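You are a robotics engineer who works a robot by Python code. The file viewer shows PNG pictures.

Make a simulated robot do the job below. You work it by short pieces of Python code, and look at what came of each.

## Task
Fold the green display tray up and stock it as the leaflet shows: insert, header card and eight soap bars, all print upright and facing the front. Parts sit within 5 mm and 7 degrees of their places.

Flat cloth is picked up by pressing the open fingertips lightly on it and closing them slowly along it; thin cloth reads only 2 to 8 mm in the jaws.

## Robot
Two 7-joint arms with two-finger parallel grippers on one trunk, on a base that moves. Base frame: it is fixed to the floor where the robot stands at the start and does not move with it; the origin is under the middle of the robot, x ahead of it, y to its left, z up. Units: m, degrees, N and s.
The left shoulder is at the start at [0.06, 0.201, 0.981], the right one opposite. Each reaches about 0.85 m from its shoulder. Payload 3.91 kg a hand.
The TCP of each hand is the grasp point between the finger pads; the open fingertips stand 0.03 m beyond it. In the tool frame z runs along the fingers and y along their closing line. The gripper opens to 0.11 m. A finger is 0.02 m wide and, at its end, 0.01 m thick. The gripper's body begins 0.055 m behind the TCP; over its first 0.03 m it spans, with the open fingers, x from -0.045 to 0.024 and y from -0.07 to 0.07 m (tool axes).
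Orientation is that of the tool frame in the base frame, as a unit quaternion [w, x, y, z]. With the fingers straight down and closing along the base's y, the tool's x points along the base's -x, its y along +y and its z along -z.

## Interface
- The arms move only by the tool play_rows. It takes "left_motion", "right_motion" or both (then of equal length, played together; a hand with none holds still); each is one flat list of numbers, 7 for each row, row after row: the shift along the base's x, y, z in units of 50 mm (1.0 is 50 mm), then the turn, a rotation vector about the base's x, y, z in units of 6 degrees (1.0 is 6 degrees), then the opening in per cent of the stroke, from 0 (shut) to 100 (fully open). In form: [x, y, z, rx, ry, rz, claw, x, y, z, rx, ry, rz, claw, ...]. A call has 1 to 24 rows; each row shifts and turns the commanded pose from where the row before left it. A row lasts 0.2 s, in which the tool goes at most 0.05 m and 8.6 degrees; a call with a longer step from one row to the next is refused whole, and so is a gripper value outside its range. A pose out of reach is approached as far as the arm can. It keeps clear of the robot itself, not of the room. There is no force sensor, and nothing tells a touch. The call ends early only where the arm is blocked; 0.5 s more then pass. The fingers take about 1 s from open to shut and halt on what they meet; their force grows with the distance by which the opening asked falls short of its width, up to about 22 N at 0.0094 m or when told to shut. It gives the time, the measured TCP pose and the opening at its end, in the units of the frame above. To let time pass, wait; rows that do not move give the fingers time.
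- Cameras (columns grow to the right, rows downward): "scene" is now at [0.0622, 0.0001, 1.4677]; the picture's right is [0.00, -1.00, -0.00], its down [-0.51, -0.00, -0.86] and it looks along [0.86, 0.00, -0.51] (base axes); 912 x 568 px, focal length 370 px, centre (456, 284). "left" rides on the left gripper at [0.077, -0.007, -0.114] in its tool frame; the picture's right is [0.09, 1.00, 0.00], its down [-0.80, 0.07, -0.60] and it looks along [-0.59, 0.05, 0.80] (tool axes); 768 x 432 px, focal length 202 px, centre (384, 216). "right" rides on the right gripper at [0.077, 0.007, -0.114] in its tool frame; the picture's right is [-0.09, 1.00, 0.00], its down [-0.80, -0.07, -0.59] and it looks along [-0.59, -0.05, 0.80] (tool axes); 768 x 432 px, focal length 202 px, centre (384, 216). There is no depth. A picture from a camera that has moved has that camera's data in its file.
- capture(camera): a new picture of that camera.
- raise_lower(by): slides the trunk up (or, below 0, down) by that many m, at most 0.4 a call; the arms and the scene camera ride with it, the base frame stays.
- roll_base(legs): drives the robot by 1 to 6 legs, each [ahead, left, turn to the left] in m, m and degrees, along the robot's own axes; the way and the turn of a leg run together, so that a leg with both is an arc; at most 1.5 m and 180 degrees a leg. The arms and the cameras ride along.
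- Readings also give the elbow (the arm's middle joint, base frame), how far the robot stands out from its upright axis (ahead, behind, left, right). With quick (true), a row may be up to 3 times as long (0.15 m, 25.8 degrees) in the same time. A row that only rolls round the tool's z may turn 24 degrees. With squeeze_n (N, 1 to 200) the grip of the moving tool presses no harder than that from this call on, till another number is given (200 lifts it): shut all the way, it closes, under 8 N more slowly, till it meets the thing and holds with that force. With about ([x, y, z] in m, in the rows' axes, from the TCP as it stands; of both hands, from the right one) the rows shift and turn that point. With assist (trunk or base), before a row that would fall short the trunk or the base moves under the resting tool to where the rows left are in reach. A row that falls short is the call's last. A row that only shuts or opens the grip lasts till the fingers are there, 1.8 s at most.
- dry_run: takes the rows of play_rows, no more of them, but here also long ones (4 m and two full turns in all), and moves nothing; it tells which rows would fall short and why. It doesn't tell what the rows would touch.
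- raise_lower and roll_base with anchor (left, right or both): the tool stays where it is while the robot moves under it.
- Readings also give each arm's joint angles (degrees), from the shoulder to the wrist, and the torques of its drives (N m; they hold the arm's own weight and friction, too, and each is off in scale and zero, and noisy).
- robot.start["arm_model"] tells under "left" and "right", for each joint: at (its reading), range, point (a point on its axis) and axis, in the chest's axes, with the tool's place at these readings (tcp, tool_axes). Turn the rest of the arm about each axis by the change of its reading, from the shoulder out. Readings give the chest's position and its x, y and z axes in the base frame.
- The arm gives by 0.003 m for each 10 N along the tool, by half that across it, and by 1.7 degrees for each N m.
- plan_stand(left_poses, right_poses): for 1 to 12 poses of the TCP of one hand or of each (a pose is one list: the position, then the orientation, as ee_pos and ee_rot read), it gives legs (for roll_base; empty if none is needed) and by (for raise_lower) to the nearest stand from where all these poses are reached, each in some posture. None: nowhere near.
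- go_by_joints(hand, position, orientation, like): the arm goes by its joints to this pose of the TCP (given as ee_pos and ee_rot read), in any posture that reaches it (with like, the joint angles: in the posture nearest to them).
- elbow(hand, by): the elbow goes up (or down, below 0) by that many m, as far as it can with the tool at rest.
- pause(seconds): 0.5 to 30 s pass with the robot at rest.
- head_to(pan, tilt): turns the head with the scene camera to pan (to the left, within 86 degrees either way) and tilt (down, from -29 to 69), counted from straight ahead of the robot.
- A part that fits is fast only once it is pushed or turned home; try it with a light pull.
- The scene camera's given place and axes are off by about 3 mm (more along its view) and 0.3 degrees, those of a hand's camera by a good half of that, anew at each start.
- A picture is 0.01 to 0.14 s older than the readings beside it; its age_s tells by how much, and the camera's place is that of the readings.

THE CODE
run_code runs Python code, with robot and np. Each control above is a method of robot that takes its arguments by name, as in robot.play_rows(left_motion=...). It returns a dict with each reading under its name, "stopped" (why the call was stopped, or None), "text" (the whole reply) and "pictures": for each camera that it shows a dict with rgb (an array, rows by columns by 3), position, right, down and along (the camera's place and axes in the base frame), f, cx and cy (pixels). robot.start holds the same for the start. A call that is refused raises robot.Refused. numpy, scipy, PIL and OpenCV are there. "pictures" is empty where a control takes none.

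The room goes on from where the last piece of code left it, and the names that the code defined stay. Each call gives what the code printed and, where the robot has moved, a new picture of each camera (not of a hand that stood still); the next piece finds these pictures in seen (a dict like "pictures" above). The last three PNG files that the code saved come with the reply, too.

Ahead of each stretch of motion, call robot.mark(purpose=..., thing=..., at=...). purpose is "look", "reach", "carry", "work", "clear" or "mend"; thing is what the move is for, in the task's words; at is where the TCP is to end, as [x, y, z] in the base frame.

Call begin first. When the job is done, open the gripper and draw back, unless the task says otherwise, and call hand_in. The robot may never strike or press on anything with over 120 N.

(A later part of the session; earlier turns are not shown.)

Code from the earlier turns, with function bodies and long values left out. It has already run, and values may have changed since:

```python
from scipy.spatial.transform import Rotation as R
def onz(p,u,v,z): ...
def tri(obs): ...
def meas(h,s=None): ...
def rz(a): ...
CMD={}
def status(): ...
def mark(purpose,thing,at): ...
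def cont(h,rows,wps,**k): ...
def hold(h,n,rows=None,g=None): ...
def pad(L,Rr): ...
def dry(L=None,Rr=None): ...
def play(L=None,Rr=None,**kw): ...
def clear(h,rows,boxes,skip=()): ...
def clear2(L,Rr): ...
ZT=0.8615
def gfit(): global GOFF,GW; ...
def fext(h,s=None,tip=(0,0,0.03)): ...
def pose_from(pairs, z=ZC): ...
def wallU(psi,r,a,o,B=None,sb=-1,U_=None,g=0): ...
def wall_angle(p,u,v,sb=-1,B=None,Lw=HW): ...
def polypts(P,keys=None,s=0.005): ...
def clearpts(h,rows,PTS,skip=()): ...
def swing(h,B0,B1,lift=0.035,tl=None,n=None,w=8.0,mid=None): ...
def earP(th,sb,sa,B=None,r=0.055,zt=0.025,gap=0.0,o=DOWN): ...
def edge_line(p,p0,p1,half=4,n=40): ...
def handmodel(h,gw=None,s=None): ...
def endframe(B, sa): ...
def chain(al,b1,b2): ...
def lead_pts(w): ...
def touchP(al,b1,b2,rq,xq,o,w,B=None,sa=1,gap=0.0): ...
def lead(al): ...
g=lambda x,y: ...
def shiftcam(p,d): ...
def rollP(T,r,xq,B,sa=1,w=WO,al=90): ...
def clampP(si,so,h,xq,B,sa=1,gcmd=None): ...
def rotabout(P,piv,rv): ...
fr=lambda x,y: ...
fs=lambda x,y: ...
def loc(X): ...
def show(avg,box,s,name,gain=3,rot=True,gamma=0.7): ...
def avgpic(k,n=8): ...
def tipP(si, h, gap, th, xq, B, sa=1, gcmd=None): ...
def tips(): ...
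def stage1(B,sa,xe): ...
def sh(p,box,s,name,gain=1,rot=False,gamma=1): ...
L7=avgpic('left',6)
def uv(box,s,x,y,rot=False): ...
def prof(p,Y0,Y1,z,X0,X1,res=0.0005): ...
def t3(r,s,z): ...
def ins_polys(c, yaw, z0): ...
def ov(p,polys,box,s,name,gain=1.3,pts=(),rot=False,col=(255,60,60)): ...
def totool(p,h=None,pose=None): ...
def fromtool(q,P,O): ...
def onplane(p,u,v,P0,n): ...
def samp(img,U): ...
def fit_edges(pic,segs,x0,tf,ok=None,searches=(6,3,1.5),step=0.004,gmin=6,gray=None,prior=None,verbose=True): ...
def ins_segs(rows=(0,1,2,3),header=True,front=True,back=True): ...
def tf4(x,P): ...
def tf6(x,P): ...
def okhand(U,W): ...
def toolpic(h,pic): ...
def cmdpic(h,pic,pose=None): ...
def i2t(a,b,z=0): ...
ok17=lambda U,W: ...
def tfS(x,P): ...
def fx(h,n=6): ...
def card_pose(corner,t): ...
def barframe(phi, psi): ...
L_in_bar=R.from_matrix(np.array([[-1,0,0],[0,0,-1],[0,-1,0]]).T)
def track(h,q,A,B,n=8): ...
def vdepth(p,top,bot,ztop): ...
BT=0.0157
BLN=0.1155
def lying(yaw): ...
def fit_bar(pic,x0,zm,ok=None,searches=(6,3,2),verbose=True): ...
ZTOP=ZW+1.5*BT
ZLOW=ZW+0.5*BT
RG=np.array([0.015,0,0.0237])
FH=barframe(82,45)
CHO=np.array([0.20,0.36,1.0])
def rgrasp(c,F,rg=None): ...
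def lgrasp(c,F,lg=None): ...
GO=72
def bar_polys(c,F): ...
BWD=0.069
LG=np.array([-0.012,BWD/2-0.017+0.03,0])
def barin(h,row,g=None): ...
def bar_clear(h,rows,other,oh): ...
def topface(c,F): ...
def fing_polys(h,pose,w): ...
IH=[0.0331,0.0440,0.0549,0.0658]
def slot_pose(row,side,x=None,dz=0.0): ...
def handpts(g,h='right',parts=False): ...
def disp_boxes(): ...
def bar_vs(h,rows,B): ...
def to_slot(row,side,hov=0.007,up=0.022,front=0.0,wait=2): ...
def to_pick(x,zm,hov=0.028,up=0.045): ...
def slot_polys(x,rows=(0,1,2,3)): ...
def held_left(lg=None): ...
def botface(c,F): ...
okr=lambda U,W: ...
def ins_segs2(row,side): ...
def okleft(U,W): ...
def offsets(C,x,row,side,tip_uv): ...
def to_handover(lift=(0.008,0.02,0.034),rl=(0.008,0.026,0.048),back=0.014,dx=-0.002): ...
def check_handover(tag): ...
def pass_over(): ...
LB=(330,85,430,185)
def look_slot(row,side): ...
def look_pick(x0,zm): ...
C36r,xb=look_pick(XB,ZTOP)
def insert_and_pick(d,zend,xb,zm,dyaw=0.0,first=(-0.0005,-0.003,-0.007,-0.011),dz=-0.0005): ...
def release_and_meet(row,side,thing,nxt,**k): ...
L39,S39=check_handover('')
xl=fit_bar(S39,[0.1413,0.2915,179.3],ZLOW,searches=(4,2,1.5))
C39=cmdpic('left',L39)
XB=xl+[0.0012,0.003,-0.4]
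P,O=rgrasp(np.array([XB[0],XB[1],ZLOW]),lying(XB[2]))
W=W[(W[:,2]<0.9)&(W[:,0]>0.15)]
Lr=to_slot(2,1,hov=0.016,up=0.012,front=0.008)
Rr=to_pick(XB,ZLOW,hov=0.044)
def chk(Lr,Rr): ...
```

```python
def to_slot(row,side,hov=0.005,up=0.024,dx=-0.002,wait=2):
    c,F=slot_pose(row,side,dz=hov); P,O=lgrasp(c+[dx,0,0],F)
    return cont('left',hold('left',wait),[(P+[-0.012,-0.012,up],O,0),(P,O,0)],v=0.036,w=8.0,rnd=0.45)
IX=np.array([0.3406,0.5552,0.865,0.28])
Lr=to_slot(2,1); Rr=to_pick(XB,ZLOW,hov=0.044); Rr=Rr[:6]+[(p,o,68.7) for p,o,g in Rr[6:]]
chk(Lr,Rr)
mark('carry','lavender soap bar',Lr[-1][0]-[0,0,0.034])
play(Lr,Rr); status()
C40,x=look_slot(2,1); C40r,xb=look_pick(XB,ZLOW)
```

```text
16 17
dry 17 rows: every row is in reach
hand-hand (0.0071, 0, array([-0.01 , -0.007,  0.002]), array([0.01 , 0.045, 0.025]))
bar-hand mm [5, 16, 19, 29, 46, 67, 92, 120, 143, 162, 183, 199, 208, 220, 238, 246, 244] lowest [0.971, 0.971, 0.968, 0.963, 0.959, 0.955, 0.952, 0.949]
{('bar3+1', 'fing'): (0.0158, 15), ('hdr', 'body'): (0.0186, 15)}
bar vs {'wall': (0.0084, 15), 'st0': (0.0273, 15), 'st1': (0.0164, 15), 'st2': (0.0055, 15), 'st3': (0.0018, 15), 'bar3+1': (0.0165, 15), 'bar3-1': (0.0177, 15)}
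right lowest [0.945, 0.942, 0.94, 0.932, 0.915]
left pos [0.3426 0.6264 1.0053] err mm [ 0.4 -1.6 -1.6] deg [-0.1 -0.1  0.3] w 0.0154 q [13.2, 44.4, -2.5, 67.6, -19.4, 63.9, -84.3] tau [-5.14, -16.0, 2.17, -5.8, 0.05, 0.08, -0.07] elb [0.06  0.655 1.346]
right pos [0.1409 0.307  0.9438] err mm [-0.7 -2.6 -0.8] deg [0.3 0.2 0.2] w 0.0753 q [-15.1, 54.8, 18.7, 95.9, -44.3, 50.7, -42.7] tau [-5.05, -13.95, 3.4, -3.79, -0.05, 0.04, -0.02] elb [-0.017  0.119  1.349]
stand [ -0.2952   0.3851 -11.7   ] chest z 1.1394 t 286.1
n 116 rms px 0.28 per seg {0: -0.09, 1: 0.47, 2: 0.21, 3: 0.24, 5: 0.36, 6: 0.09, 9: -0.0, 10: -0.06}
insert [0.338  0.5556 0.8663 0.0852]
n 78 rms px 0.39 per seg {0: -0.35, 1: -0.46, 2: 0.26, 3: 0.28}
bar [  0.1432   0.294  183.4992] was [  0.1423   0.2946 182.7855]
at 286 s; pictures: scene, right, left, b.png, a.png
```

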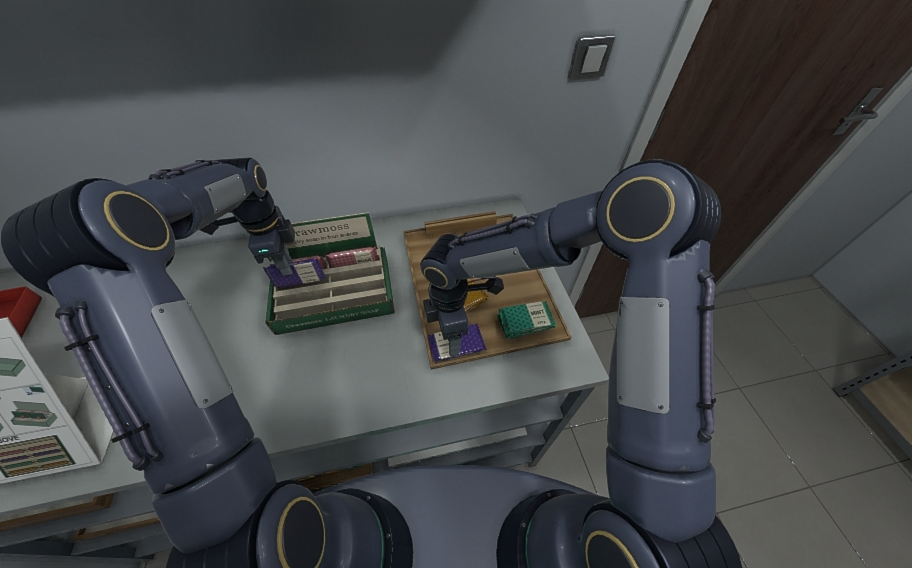

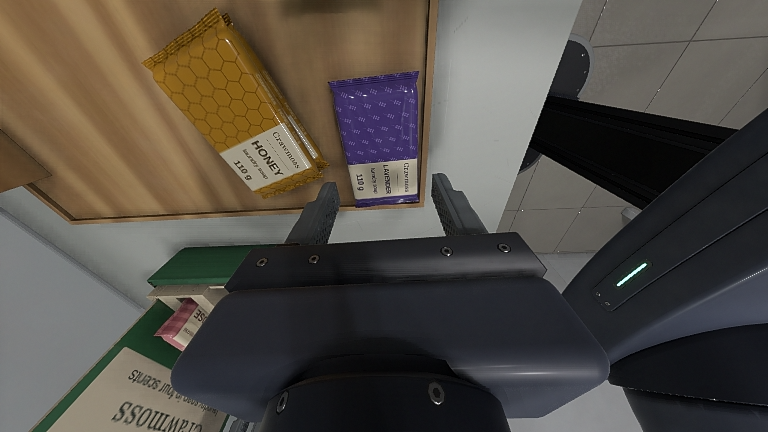

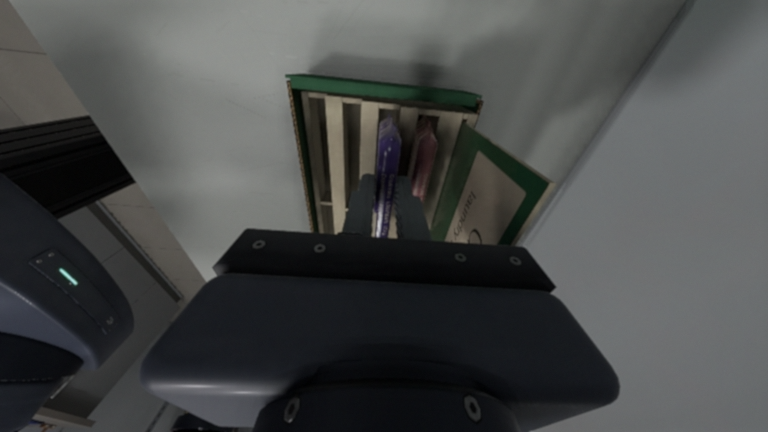

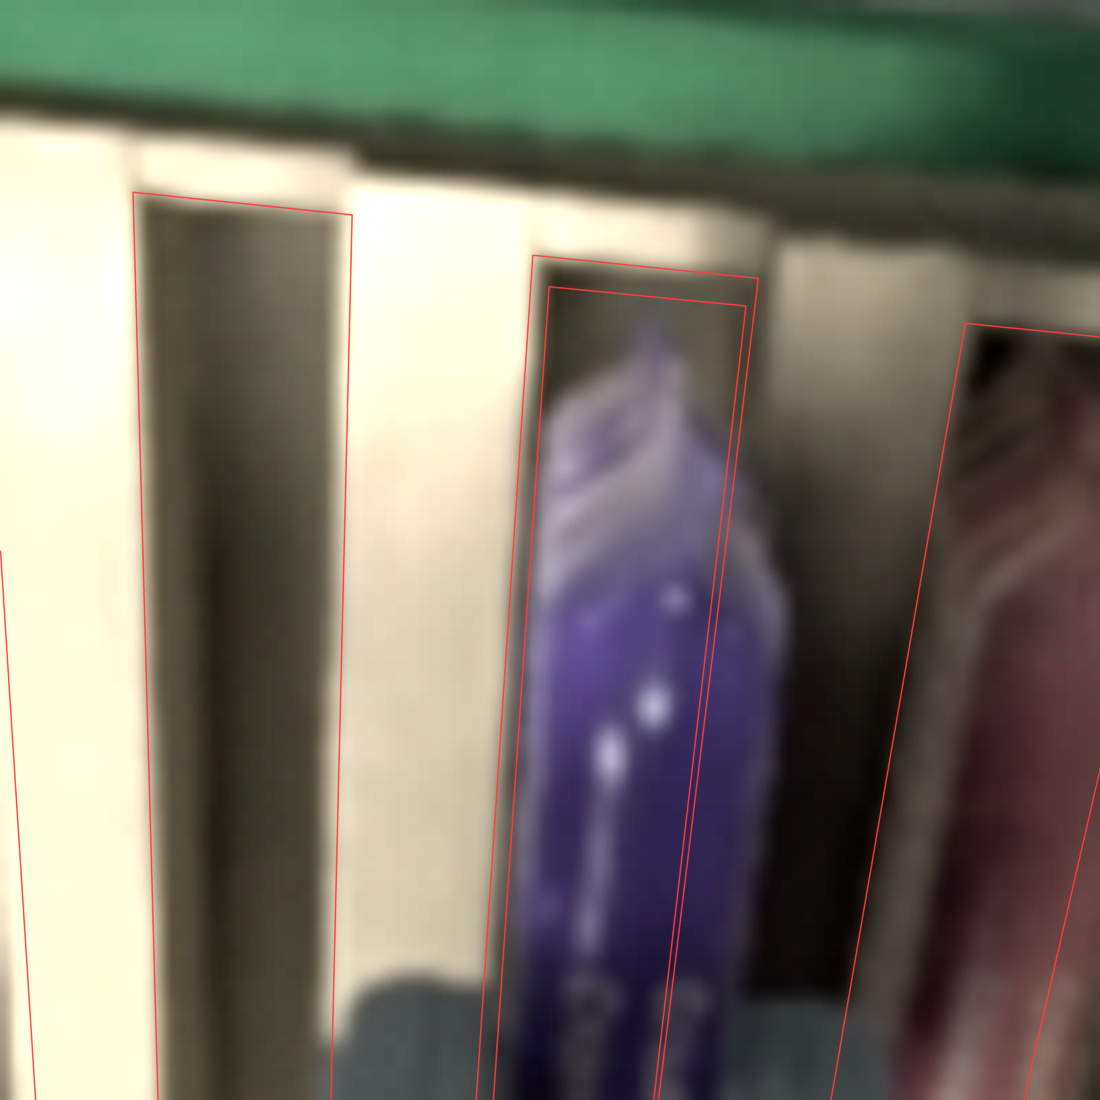

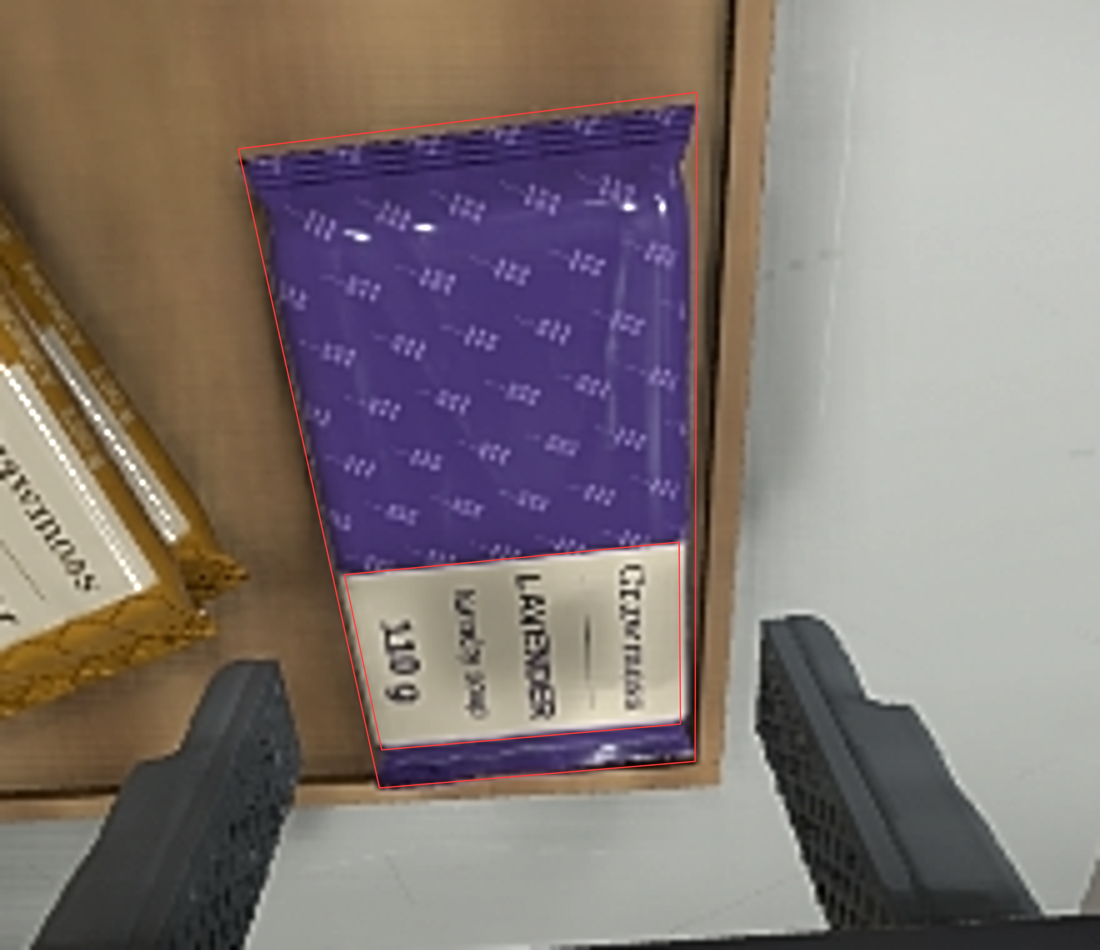

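```python
d=offsets(C40,x,2,1,uv(LB,11,648,314))
RG0=RG.copy(); RG=np.array([0.0215,0,0.0237+0.0048]); HR=rgrasp(CHO,FH)
def zhome(row): return 0.865+IH[row]-0.0295+BWD/2+LG[1]
print(zhome(2), rgrasp(np.array([0,0,ZLOW-0.0005]),lying(180))[0][2]-0.03)
ok=insert_and_pick([np.clip(d[0],-0.001,0.001),d[1]-0.0021],zhome(2)+0.0005,xb+[-0.0004,0,0],ZLOW,first=(-0.0005,-0.003,-0.007,-0.011))
L41=avgpic('left',6); sh(L41,(300,40,500,240),5,'a.png',gain=2)
```

```text
tip [0.3421 0.6726 0.9256] in bar [-0.0566 -0.0338 -0.0001] slot end [0.3417 0.6753 0.9212] end-tip [-0.0004  0.0027 -0.0044] hand yaw 0.28 insert yaw 0.09
0.9723999999999999 0.87485
left [-0.1 -1.8  4.3] [ 0.0013 -0.0024 -0.    ] right [-0.6 -0.1  1. ]
left [ 0.3 -0.9 16.9] [ 0.0003 -0.003   0.0074] z 0.9729 right grip 0.0684
at 289 s; pictures: scene, right, left, a.png
```

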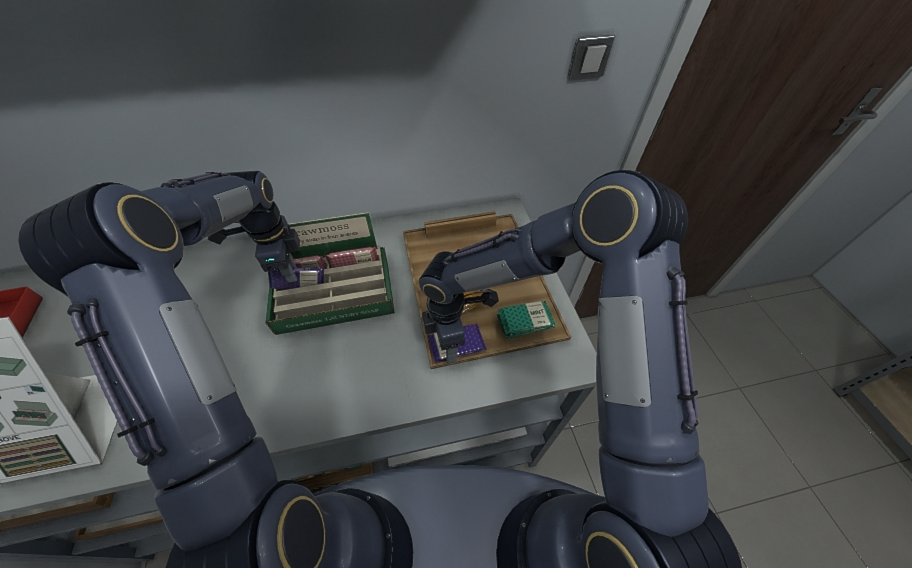

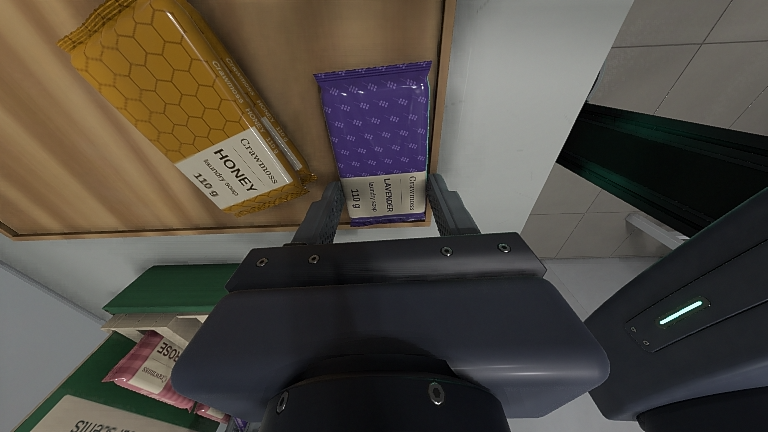

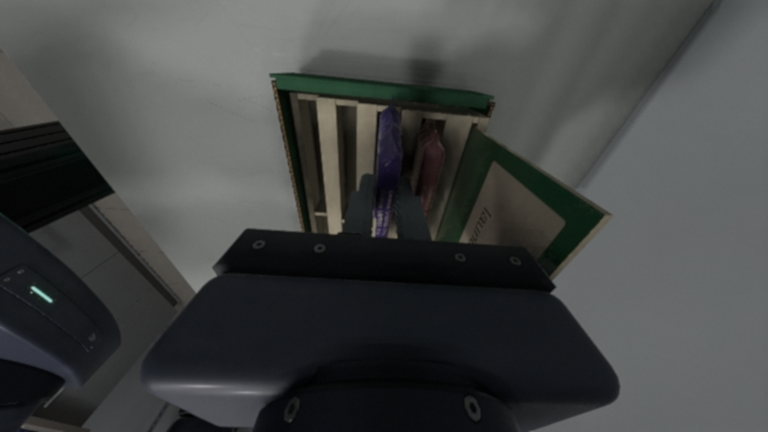

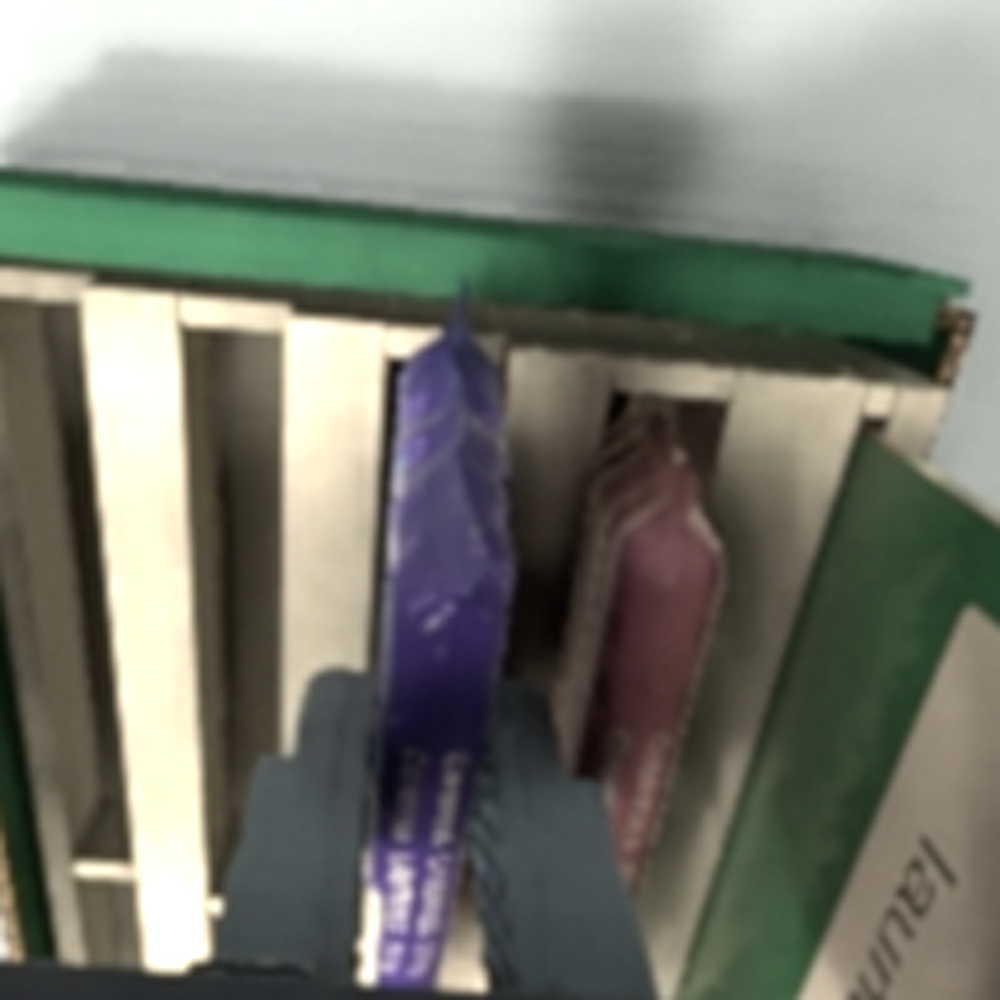

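```python
S41=avgpic('scene',12); status()
Pm,Om=meas('left'); Fm=Om*L_in_bar.inv()
def tfH(x,P,Pm=Pm,Fm=Fm):  # x: dr,du,theta about n (deg); bar relative to the nominal grasp
    return Fm.apply(rz(x[2]).apply(P)+[x[0],x[1],0]-LG)+Pm
sh(S41,(255,235,345,305),14,'a.png',gain=2.2)
C41=fromtool(toolpic('left',L41),Pm,Om)
sh(L41,(360,85,420,195),10,'b.png',gain=3)
```

```text
left pos [0.3422 0.6256 0.9803] err mm [ 0.3 -3.   7.4] deg [-0.2 -0.3  0.1] w 0.0155 q [13.9, 46.7, -2.7, 68.4, -19.8, 60.5, -84.1] tau [-1.65, -7.76, -0.07, -1.32, -0.12, 0.16, -0.02] elb [0.066 0.653 1.337]
right pos [0.1398 0.313  0.9047] err mm [-2.1 -1.9 -0.2] deg [0.1 0.1 0. ] w 0.0684 q [-15.8, 60.0, 16.2, 95.1, -47.1, 46.2, -41.1] tau [-4.67, -13.77, 2.85, -3.72, -0.14, 0.12, -0.1] elb [0.004 0.131 1.326]
stand [ -0.2952   0.3851 -11.7   ] chest z 1.1396 t 288.6
at 289 s; pictures: a.png, b.png
```

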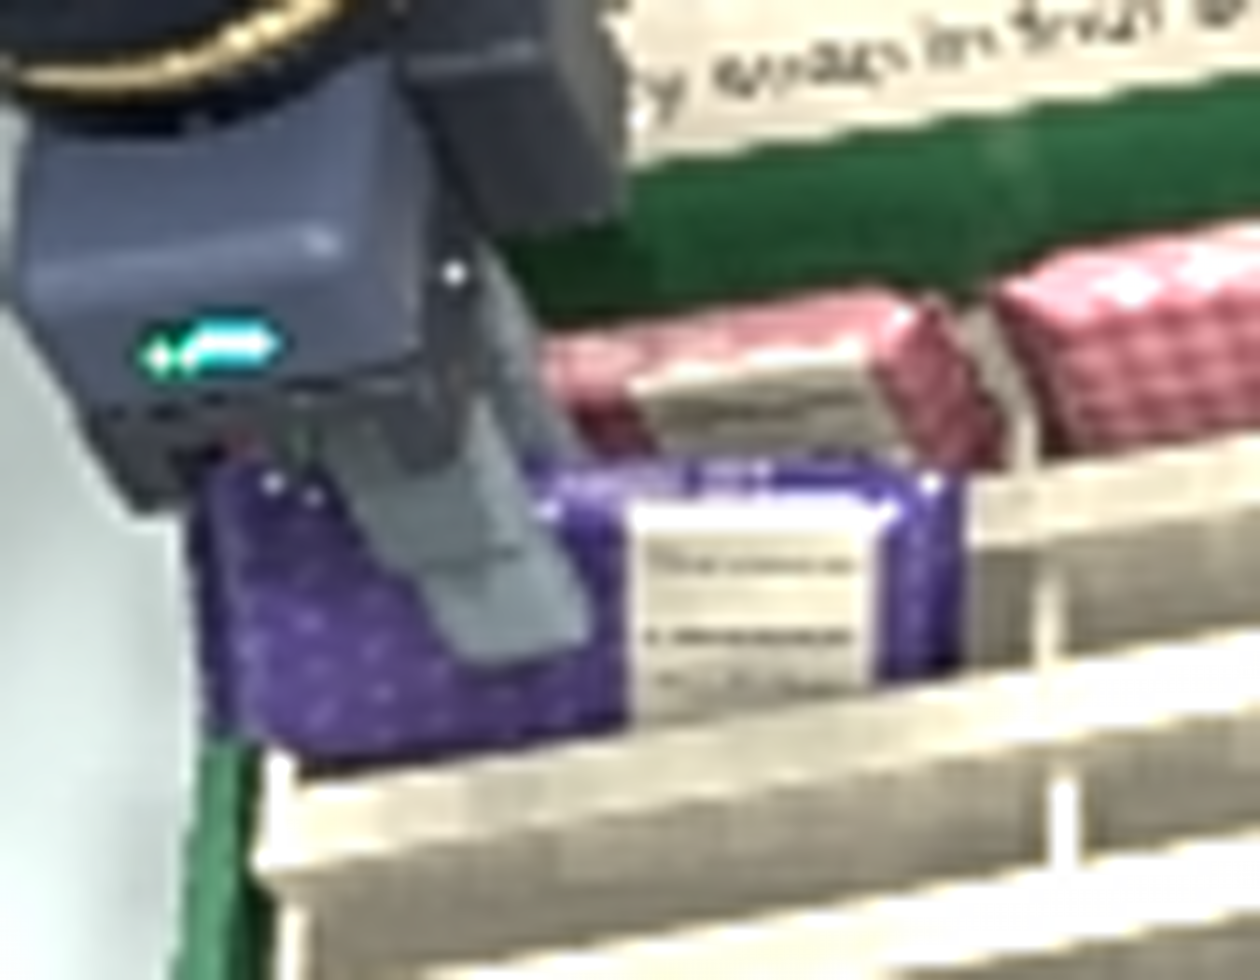

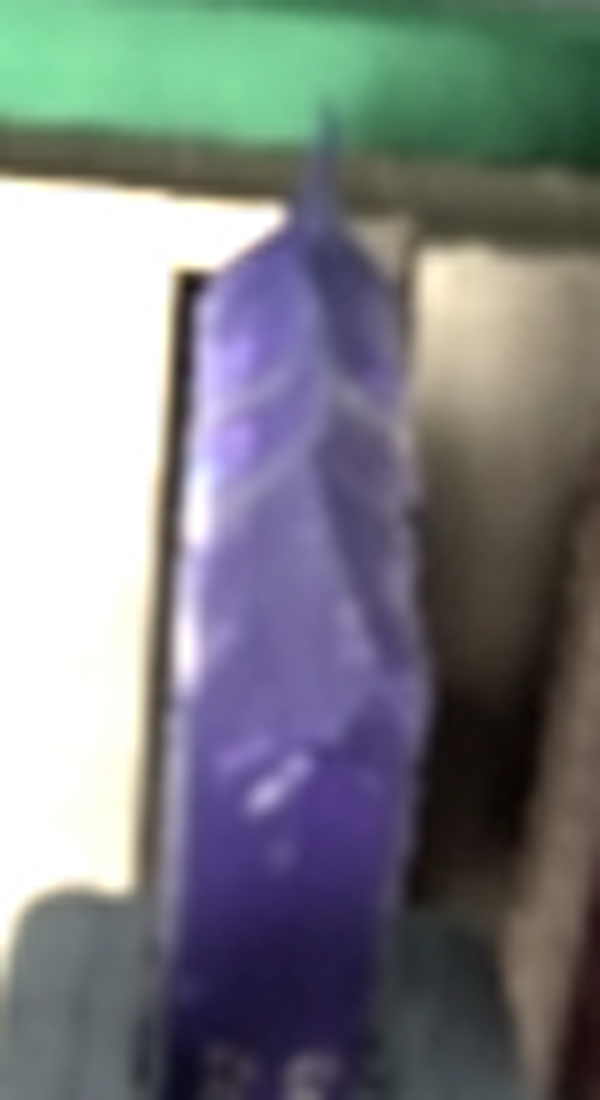

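```python
bb=(255,235,345,305)
def inplane(p,u,v,nn): 
    X=onplane(p,u,v,Pm+Fm.apply([0,0,nn]),Fm.apply([0,0,1])); return (Fm.inv().apply(X-Pm)+LG)[:2].round(4),X.round(4)
for nm,x_,y_,nn in [('label L top',630,530,BT/2),('label L bot',634,715,BT/2),('label R top',876,530,BT/2),('label R bot',872,680,BT/2),('crimp NL bottom',205,740,0),('crimp NL mid',188,520,0),('crimp FR top',965,478,0),('crimp FR low',965,660,0),('finger L',465,665,0.018),('finger R',590,645,0.018)]:
    print(nm,inplane(S41,*uv(bb,14,x_,y_),nn))
print('tip left cam',inplane(C41,360+32.8,85+9.5,0))
# the same ray, at the bottom corner's height
for z in (0.921,0.924,0.927): print(z,onz(C41,392.8,94.5,z).round(4))
segs=[((0.0063,-0.004,BT/2),(0.0063,0.026,BT/2),(1,0,0)),((0.0435,0.002,BT/2),(0.0435,0.026,BT/2),(-1,0,0)),((0.01,0.0305,0.0055),(0.04,0.0305,0.0055),(0,-1,0))]
xh=fit_edges(S41,segs,[-0.011,0.001,-13],tfH,searches=(3,2,1.5),step=0.002,gray=S41['rgb'].min(2)); print(xh.round(4))
ov(S41,[tfH(xh,p) for p in bar_polys(np.zeros(3),R.identity())]+slot_polys(x,(2,)),bb,14,'a.png',gain=2.2)
print('corners',tfH(xh,np.array([(-BLN/2,-BWD/2,0),(BLN/2,-BWD/2,0)])).round(4))
```

```text
label L top (array([0.01  , 0.0326]), array([0.3345, 0.6034, 0.9654]))
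label L bot (array([-0.0038, -0.0117]), array([0.3347, 0.6171, 0.921 ]))
label R top (array([0.0452, 0.0233]), array([0.3348, 0.5683, 0.9562]))
label R bot (array([ 0.034 , -0.0129]), array([0.3349, 0.5793, 0.92  ]))
crimp NL bottom (array([-0.0711, -0.0094]), array([0.3421, 0.6845, 0.9232]))
crimp NL mid (array([-0.0537,  0.0426]), array([0.3419, 0.6672, 0.9752]))
crimp FR top (array([0.0592, 0.0234]), array([0.3428, 0.5543, 0.9565]))
crimp FR low (array([ 0.0468, -0.021 ]), array([0.3429, 0.5665, 0.912 ]))
finger L (array([-0.0194,  0.0188]), array([0.3243, 0.6327, 0.9515]))
finger R (array([-0.0003,  0.0187]), array([0.3244, 0.6137, 0.9514]))
tip left cam (array([-0.0749,  0.0075]), array([0.342 , 0.6884, 0.9401]))
0.921 [0.343  0.6866 0.921 ]
0.924 [0.3428 0.6869 0.924 ]
0.927 [0.3427 0.6871 0.927 ]
n 42 rms px 0.1 per seg {0: 0.07, 1: 0.05, 2: 0.02}
[ -0.004    0.0102 -17.2107]
corners [[0.3421 0.6828 0.927 ]
 [0.343  0.5724 0.8932]]
at 289 s; pictures: a.png
```

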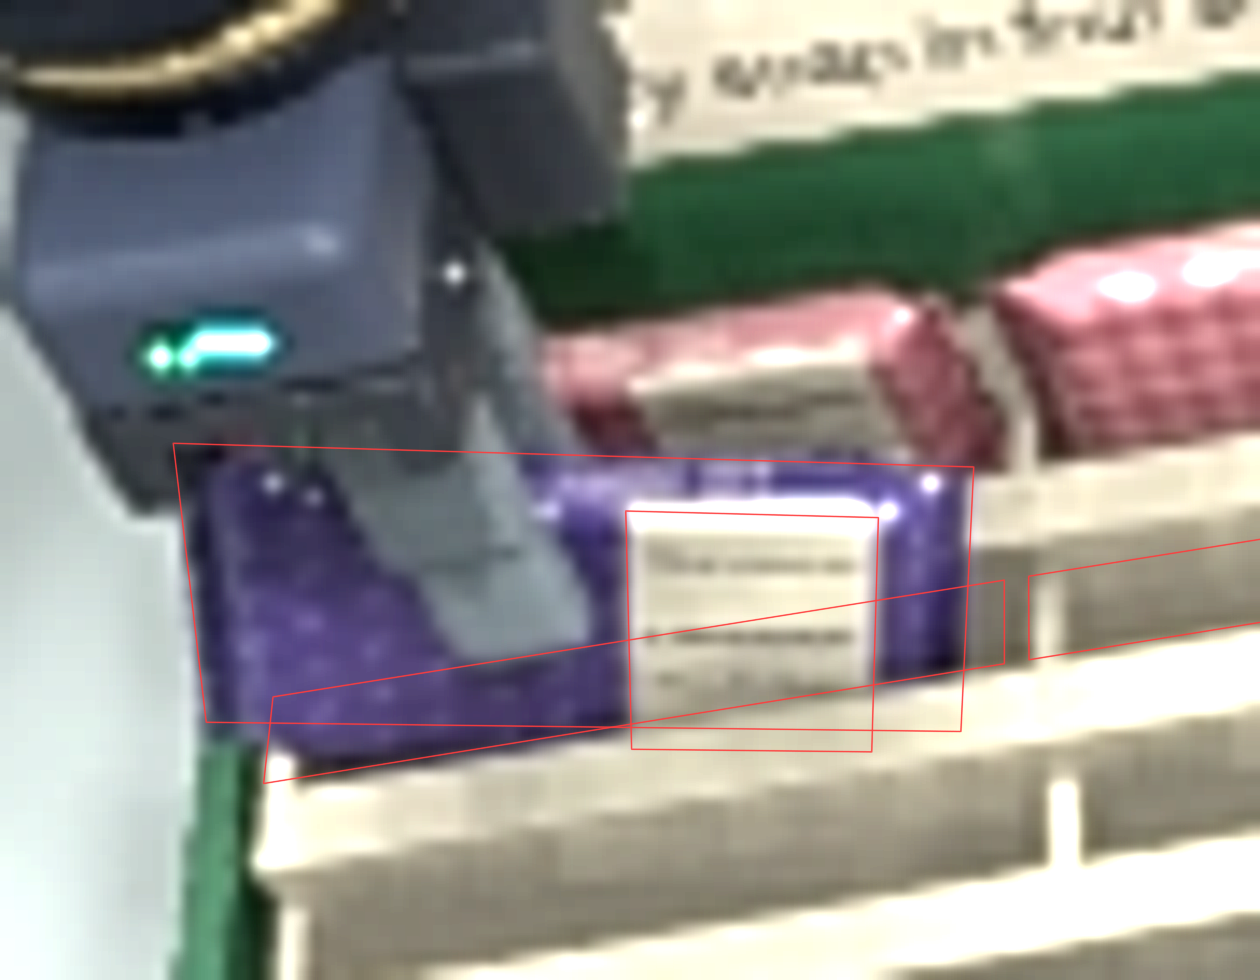

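```python
pc,oc=CMD['left']; Pb=np.array([pc[0],0.6272,0.9813]); Fb=oc*L_in_bar.inv()
xh2=np.array([-0.006,0.0072,-17.2])
Fbar=Fb*rz(xh2[2]); cbar=Pb+Fb.apply(np.array([xh2[0],xh2[1],0])-LG)
NC=np.array([-BLN/2,-BWD/2,0]); nc0=cbar+Fbar.apply(NC); print('near corner',nc0.round(4),'far',(cbar+Fbar.apply([BLN/2,-BWD/2,0])).round(4))
relP=Fbar.inv().apply(Pb-nc0); relO=Fbar.inv()*oc
def by_corner(nc,th):
    F=Fb*rz(th); return nc+F.apply(relP),F*relO
ZS=0.865+IH[2]
n1=np.array([nc0[0],0.6778,ZS+0.0045])
Lr=[(*by_corner(nc0+[0,0,0.0005],-17.2),0)]
for k in (0.2,0.5,0.8,1.0): Lr.append((*by_corner(nc0+(n1-nc0)*k+[0,0,0.002*np.sin(np.pi*k)],-17.2+13.2*k),0))
print([r[0].round(4).tolist() for r in Lr]); dry(Lr); clear('left',Lr,disp_boxes())
mark('mend','lavender soap bar',Lr[-1][0]-[0,0,0.03])
play(Lr); status(); print(fext('left'))
L42=avgpic('left',10); S42=avgpic('scene',12); C42=cmdpic('left',L42)
x=fit_edges(C42,ins_segs2(2,1),x,tf4,okleft,searches=(4,3,2.5),gmin=4,step=0.003,prior=lambda x:[(x[2]-0.8648)*2e3,(x[3]-IX[3])*2]); print('insert',x.round(4))
F1=Fb*rz(-4); c1_=n1-F1.apply(NC)
ov(C42,slot_polys(x)+botface(c1_,F1),(330,65,430,185),9,'b.png',gain=2.2)
Pm,Om=CMD['left']; Fm=Om*L_in_bar.inv()
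segs=[((0.0063,-0.02,BT/2),(0.0063,0.026,BT/2),(1,0,0)),((0.0435,-0.02,BT/2),(0.0435,0.026,BT/2),(-1,0,0)),((0.01,0.0305,0.0055),(0.04,0.0305,0.0055),(0,-1,0))]
xh=fit_edges(S42,segs,xh2+[0.003,0.003,0],lambda x,P:tfH(x,P,Pm,Fm),searches=(3,2,1.5),step=0.002,gray=S42['rgb'].min(2)); print(xh.round(4))
sh(S42,bb,14,'a.png',gain=2.2)
```

```text
near corner [0.3415 0.6866 0.9251] far [0.3421 0.5762 0.891 ]
[[0.3418, 0.6272, 0.9818], [0.3418, 0.6281, 0.985], [0.3418, 0.6297, 0.9894], [0.3418, 0.6315, 0.9918], [0.3418, 0.6328, 0.9927]]
dry 5 rows: every row is in reach
{('wall', 'fing'): (0.0353, 0), ('st2', 'fing'): (0.0324, 0), ('st3', 'fing'): (0.0215, 0), ('bar3+1', 'fing'): (0.0142, 0), ('hdr', 'body'): (0.008, 0)}
left pos [0.3407 0.6309 0.9913] err mm [-1.  -1.9 -1.4] deg [-0.3  0.1  0. ] w 0.0155 q [23.1, 45.4, 4.8, 65.9, -9.9, 64.0, -94.2] tau [-4.91, -16.66, 3.14, -5.42, 0.36, 0.08, -0.08] elb [0.058 0.69  1.33 ]
right pos [0.1404 0.3132 0.9048] err mm [-1.6 -1.7 -0. ] deg [ 0.1 -0.   0. ] w 0.0684 q [-15.8, 59.8, 16.2, 95.3, -47.1, 46.1, -41.0] tau [-4.97, -14.05, 3.59, -3.25, 0.05, 0.09, -0.04] elb [-0.001  0.136  1.327]
stand [ -0.2952   0.3851 -11.7   ] chest z 1.1394 t 290.0
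[ 0.1  0.4 -0.5]
n 129 rms px 0.26 per seg {0: -0.16, 1: 0.24, 2: 0.46, 3: 0.13, 5: 0.35, 6: 0.14, 9: 0.02, 10: 0.1}
insert [0.3391 0.5562 0.865  0.5228]
n 61 rms px 0.24 per seg {0: 0.16, 1: 0.14, 2: -0.01}
[ -0.0031   0.008  -16.6756]
at 290 s; pictures: scene, left, b.png, a.png
```

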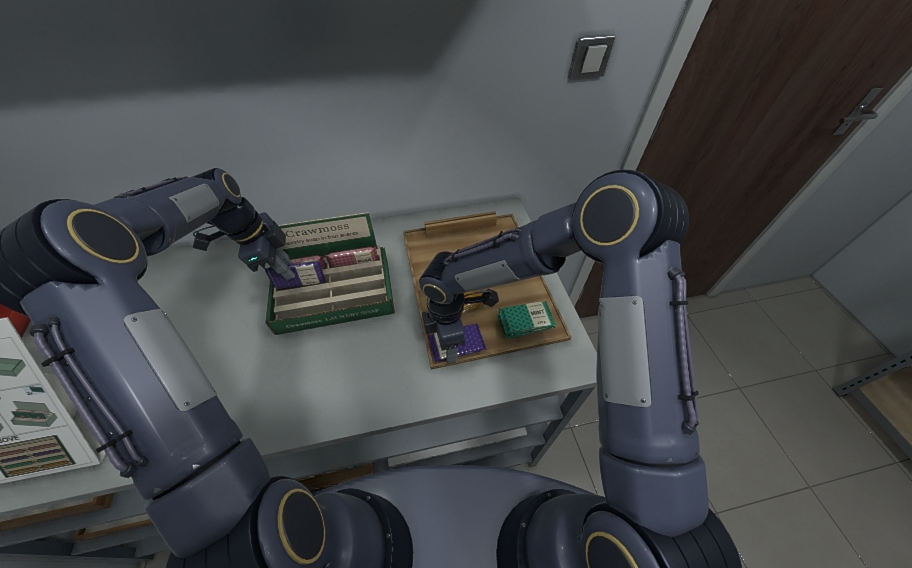

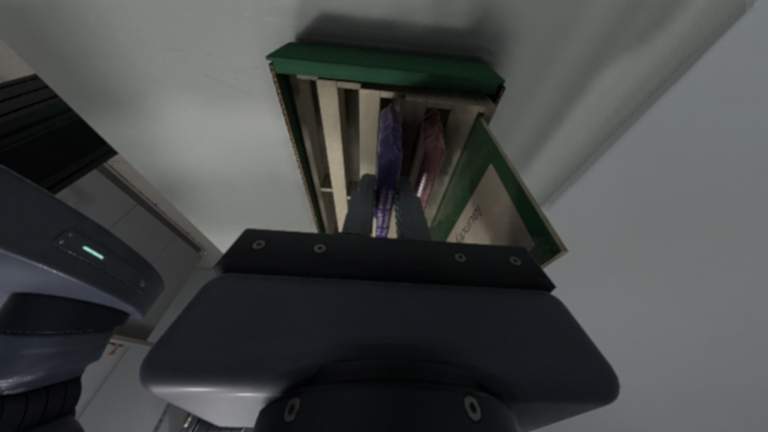

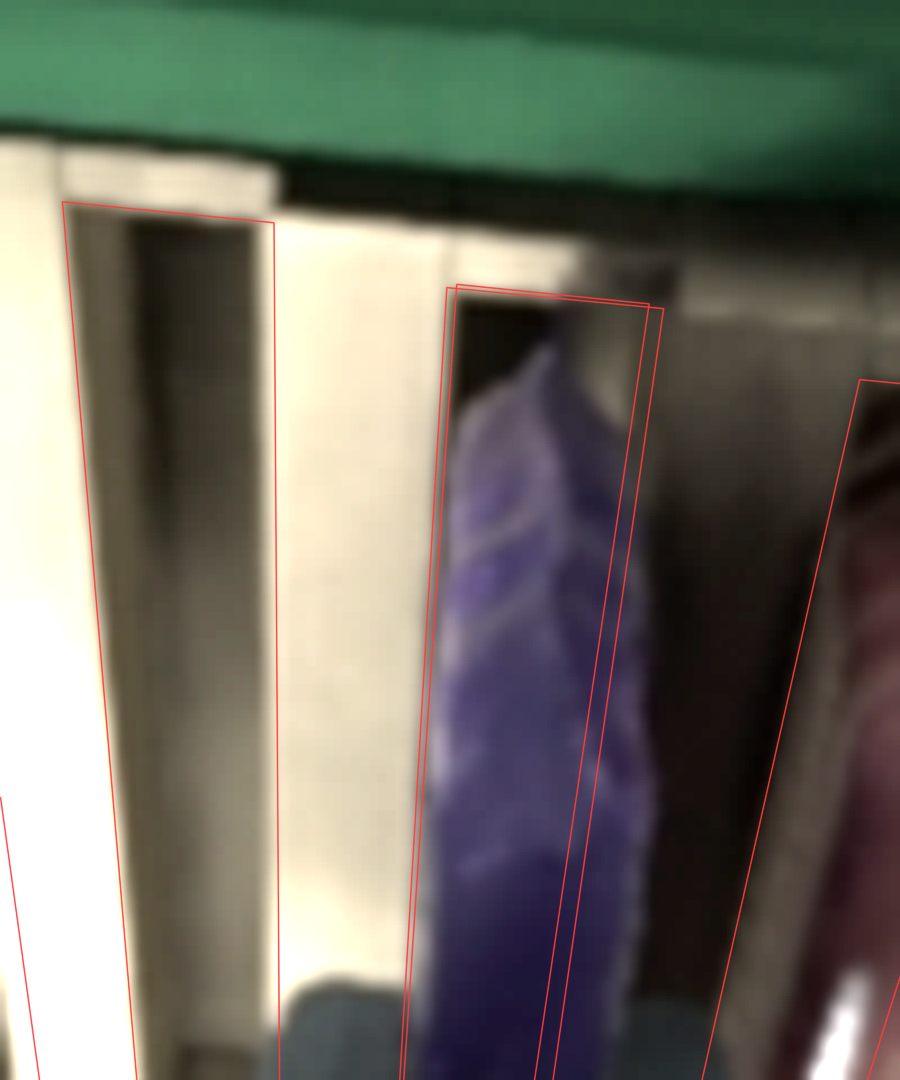

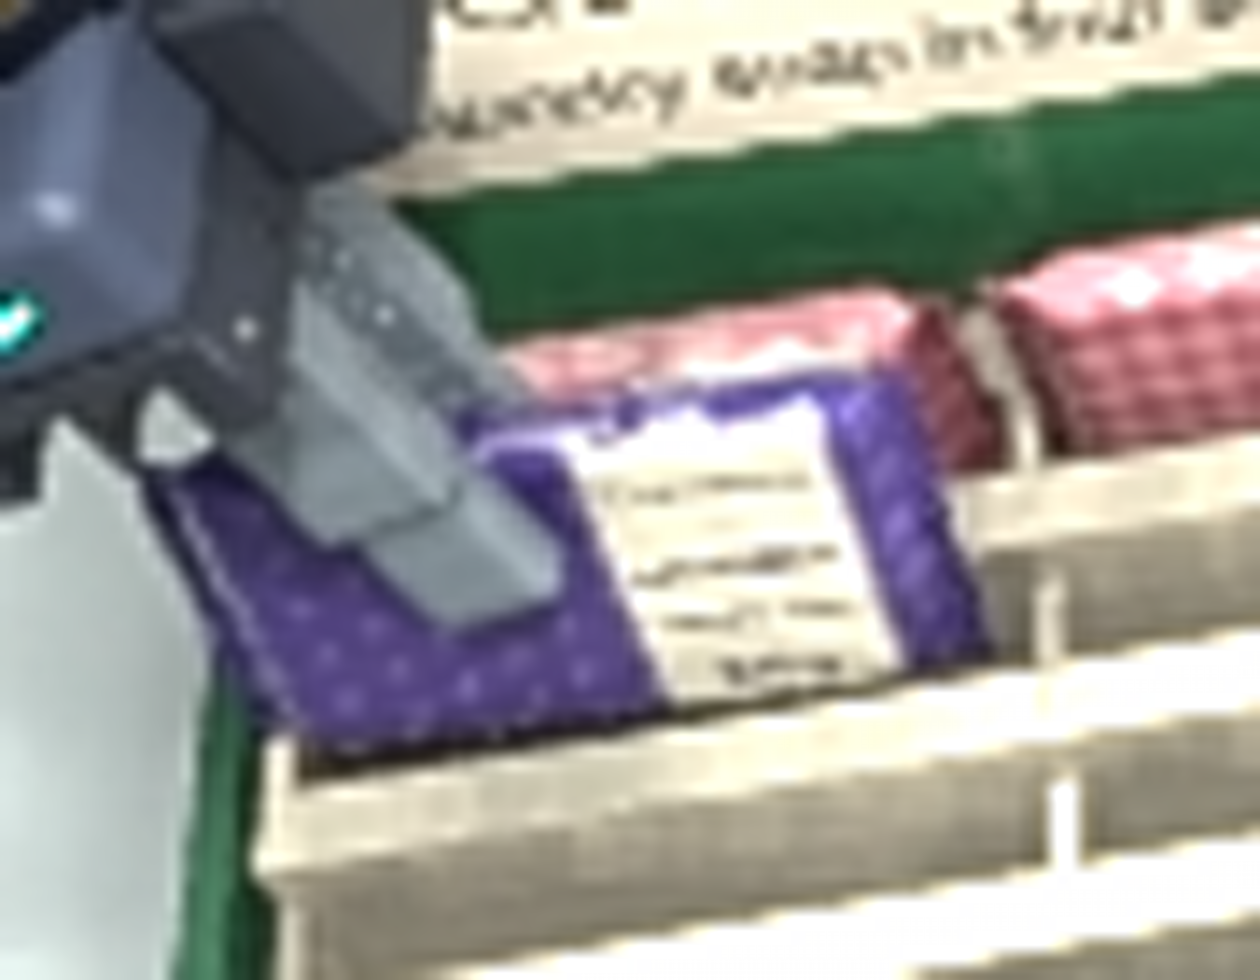

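```python
n2=n1+[0.0003,-0.0042,0]
Lr=[(*by_corner(n1+[0.0002,-0.0025,0],-4),0),(*by_corner(n2+[0,0,-0.001],-3.6),0),(*by_corner(n2+[0,0,-0.005],-2.2),0),(*by_corner(n2+[0,0,-0.009],-1.0),0),(*by_corner(n2+[0,0.0005,-0.013],-0.5),0)]
play(Lr); f=fext('left'); print(f,(meas('left')[0]-CMD['left'][0]).round(4))
if f[2]<1.5:
    play([(*by_corner(n2+[0,0.0008,z],-0.5),0) for z in (-0.019,-0.026,-0.031,-0.033)]); print(fext('left'),(meas('left')[0]-CMD['left'][0]).round(4))
S43=avgpic('scene',8); L43=avgpic('left',6)
sh(S43,bb,14,'a.png',gain=2.2); sh(L43,(330,55,470,185),8,'b.png',gain=2.4)
```

```text
[ 0.4 -0.3 -1.5] [-0.0012 -0.0028 -0.0022]
[ 1.6 -0.5  2.7] [-0.0009 -0.0014 -0.0017]
at 293 s; pictures: scene, left, a.png, b.png
```

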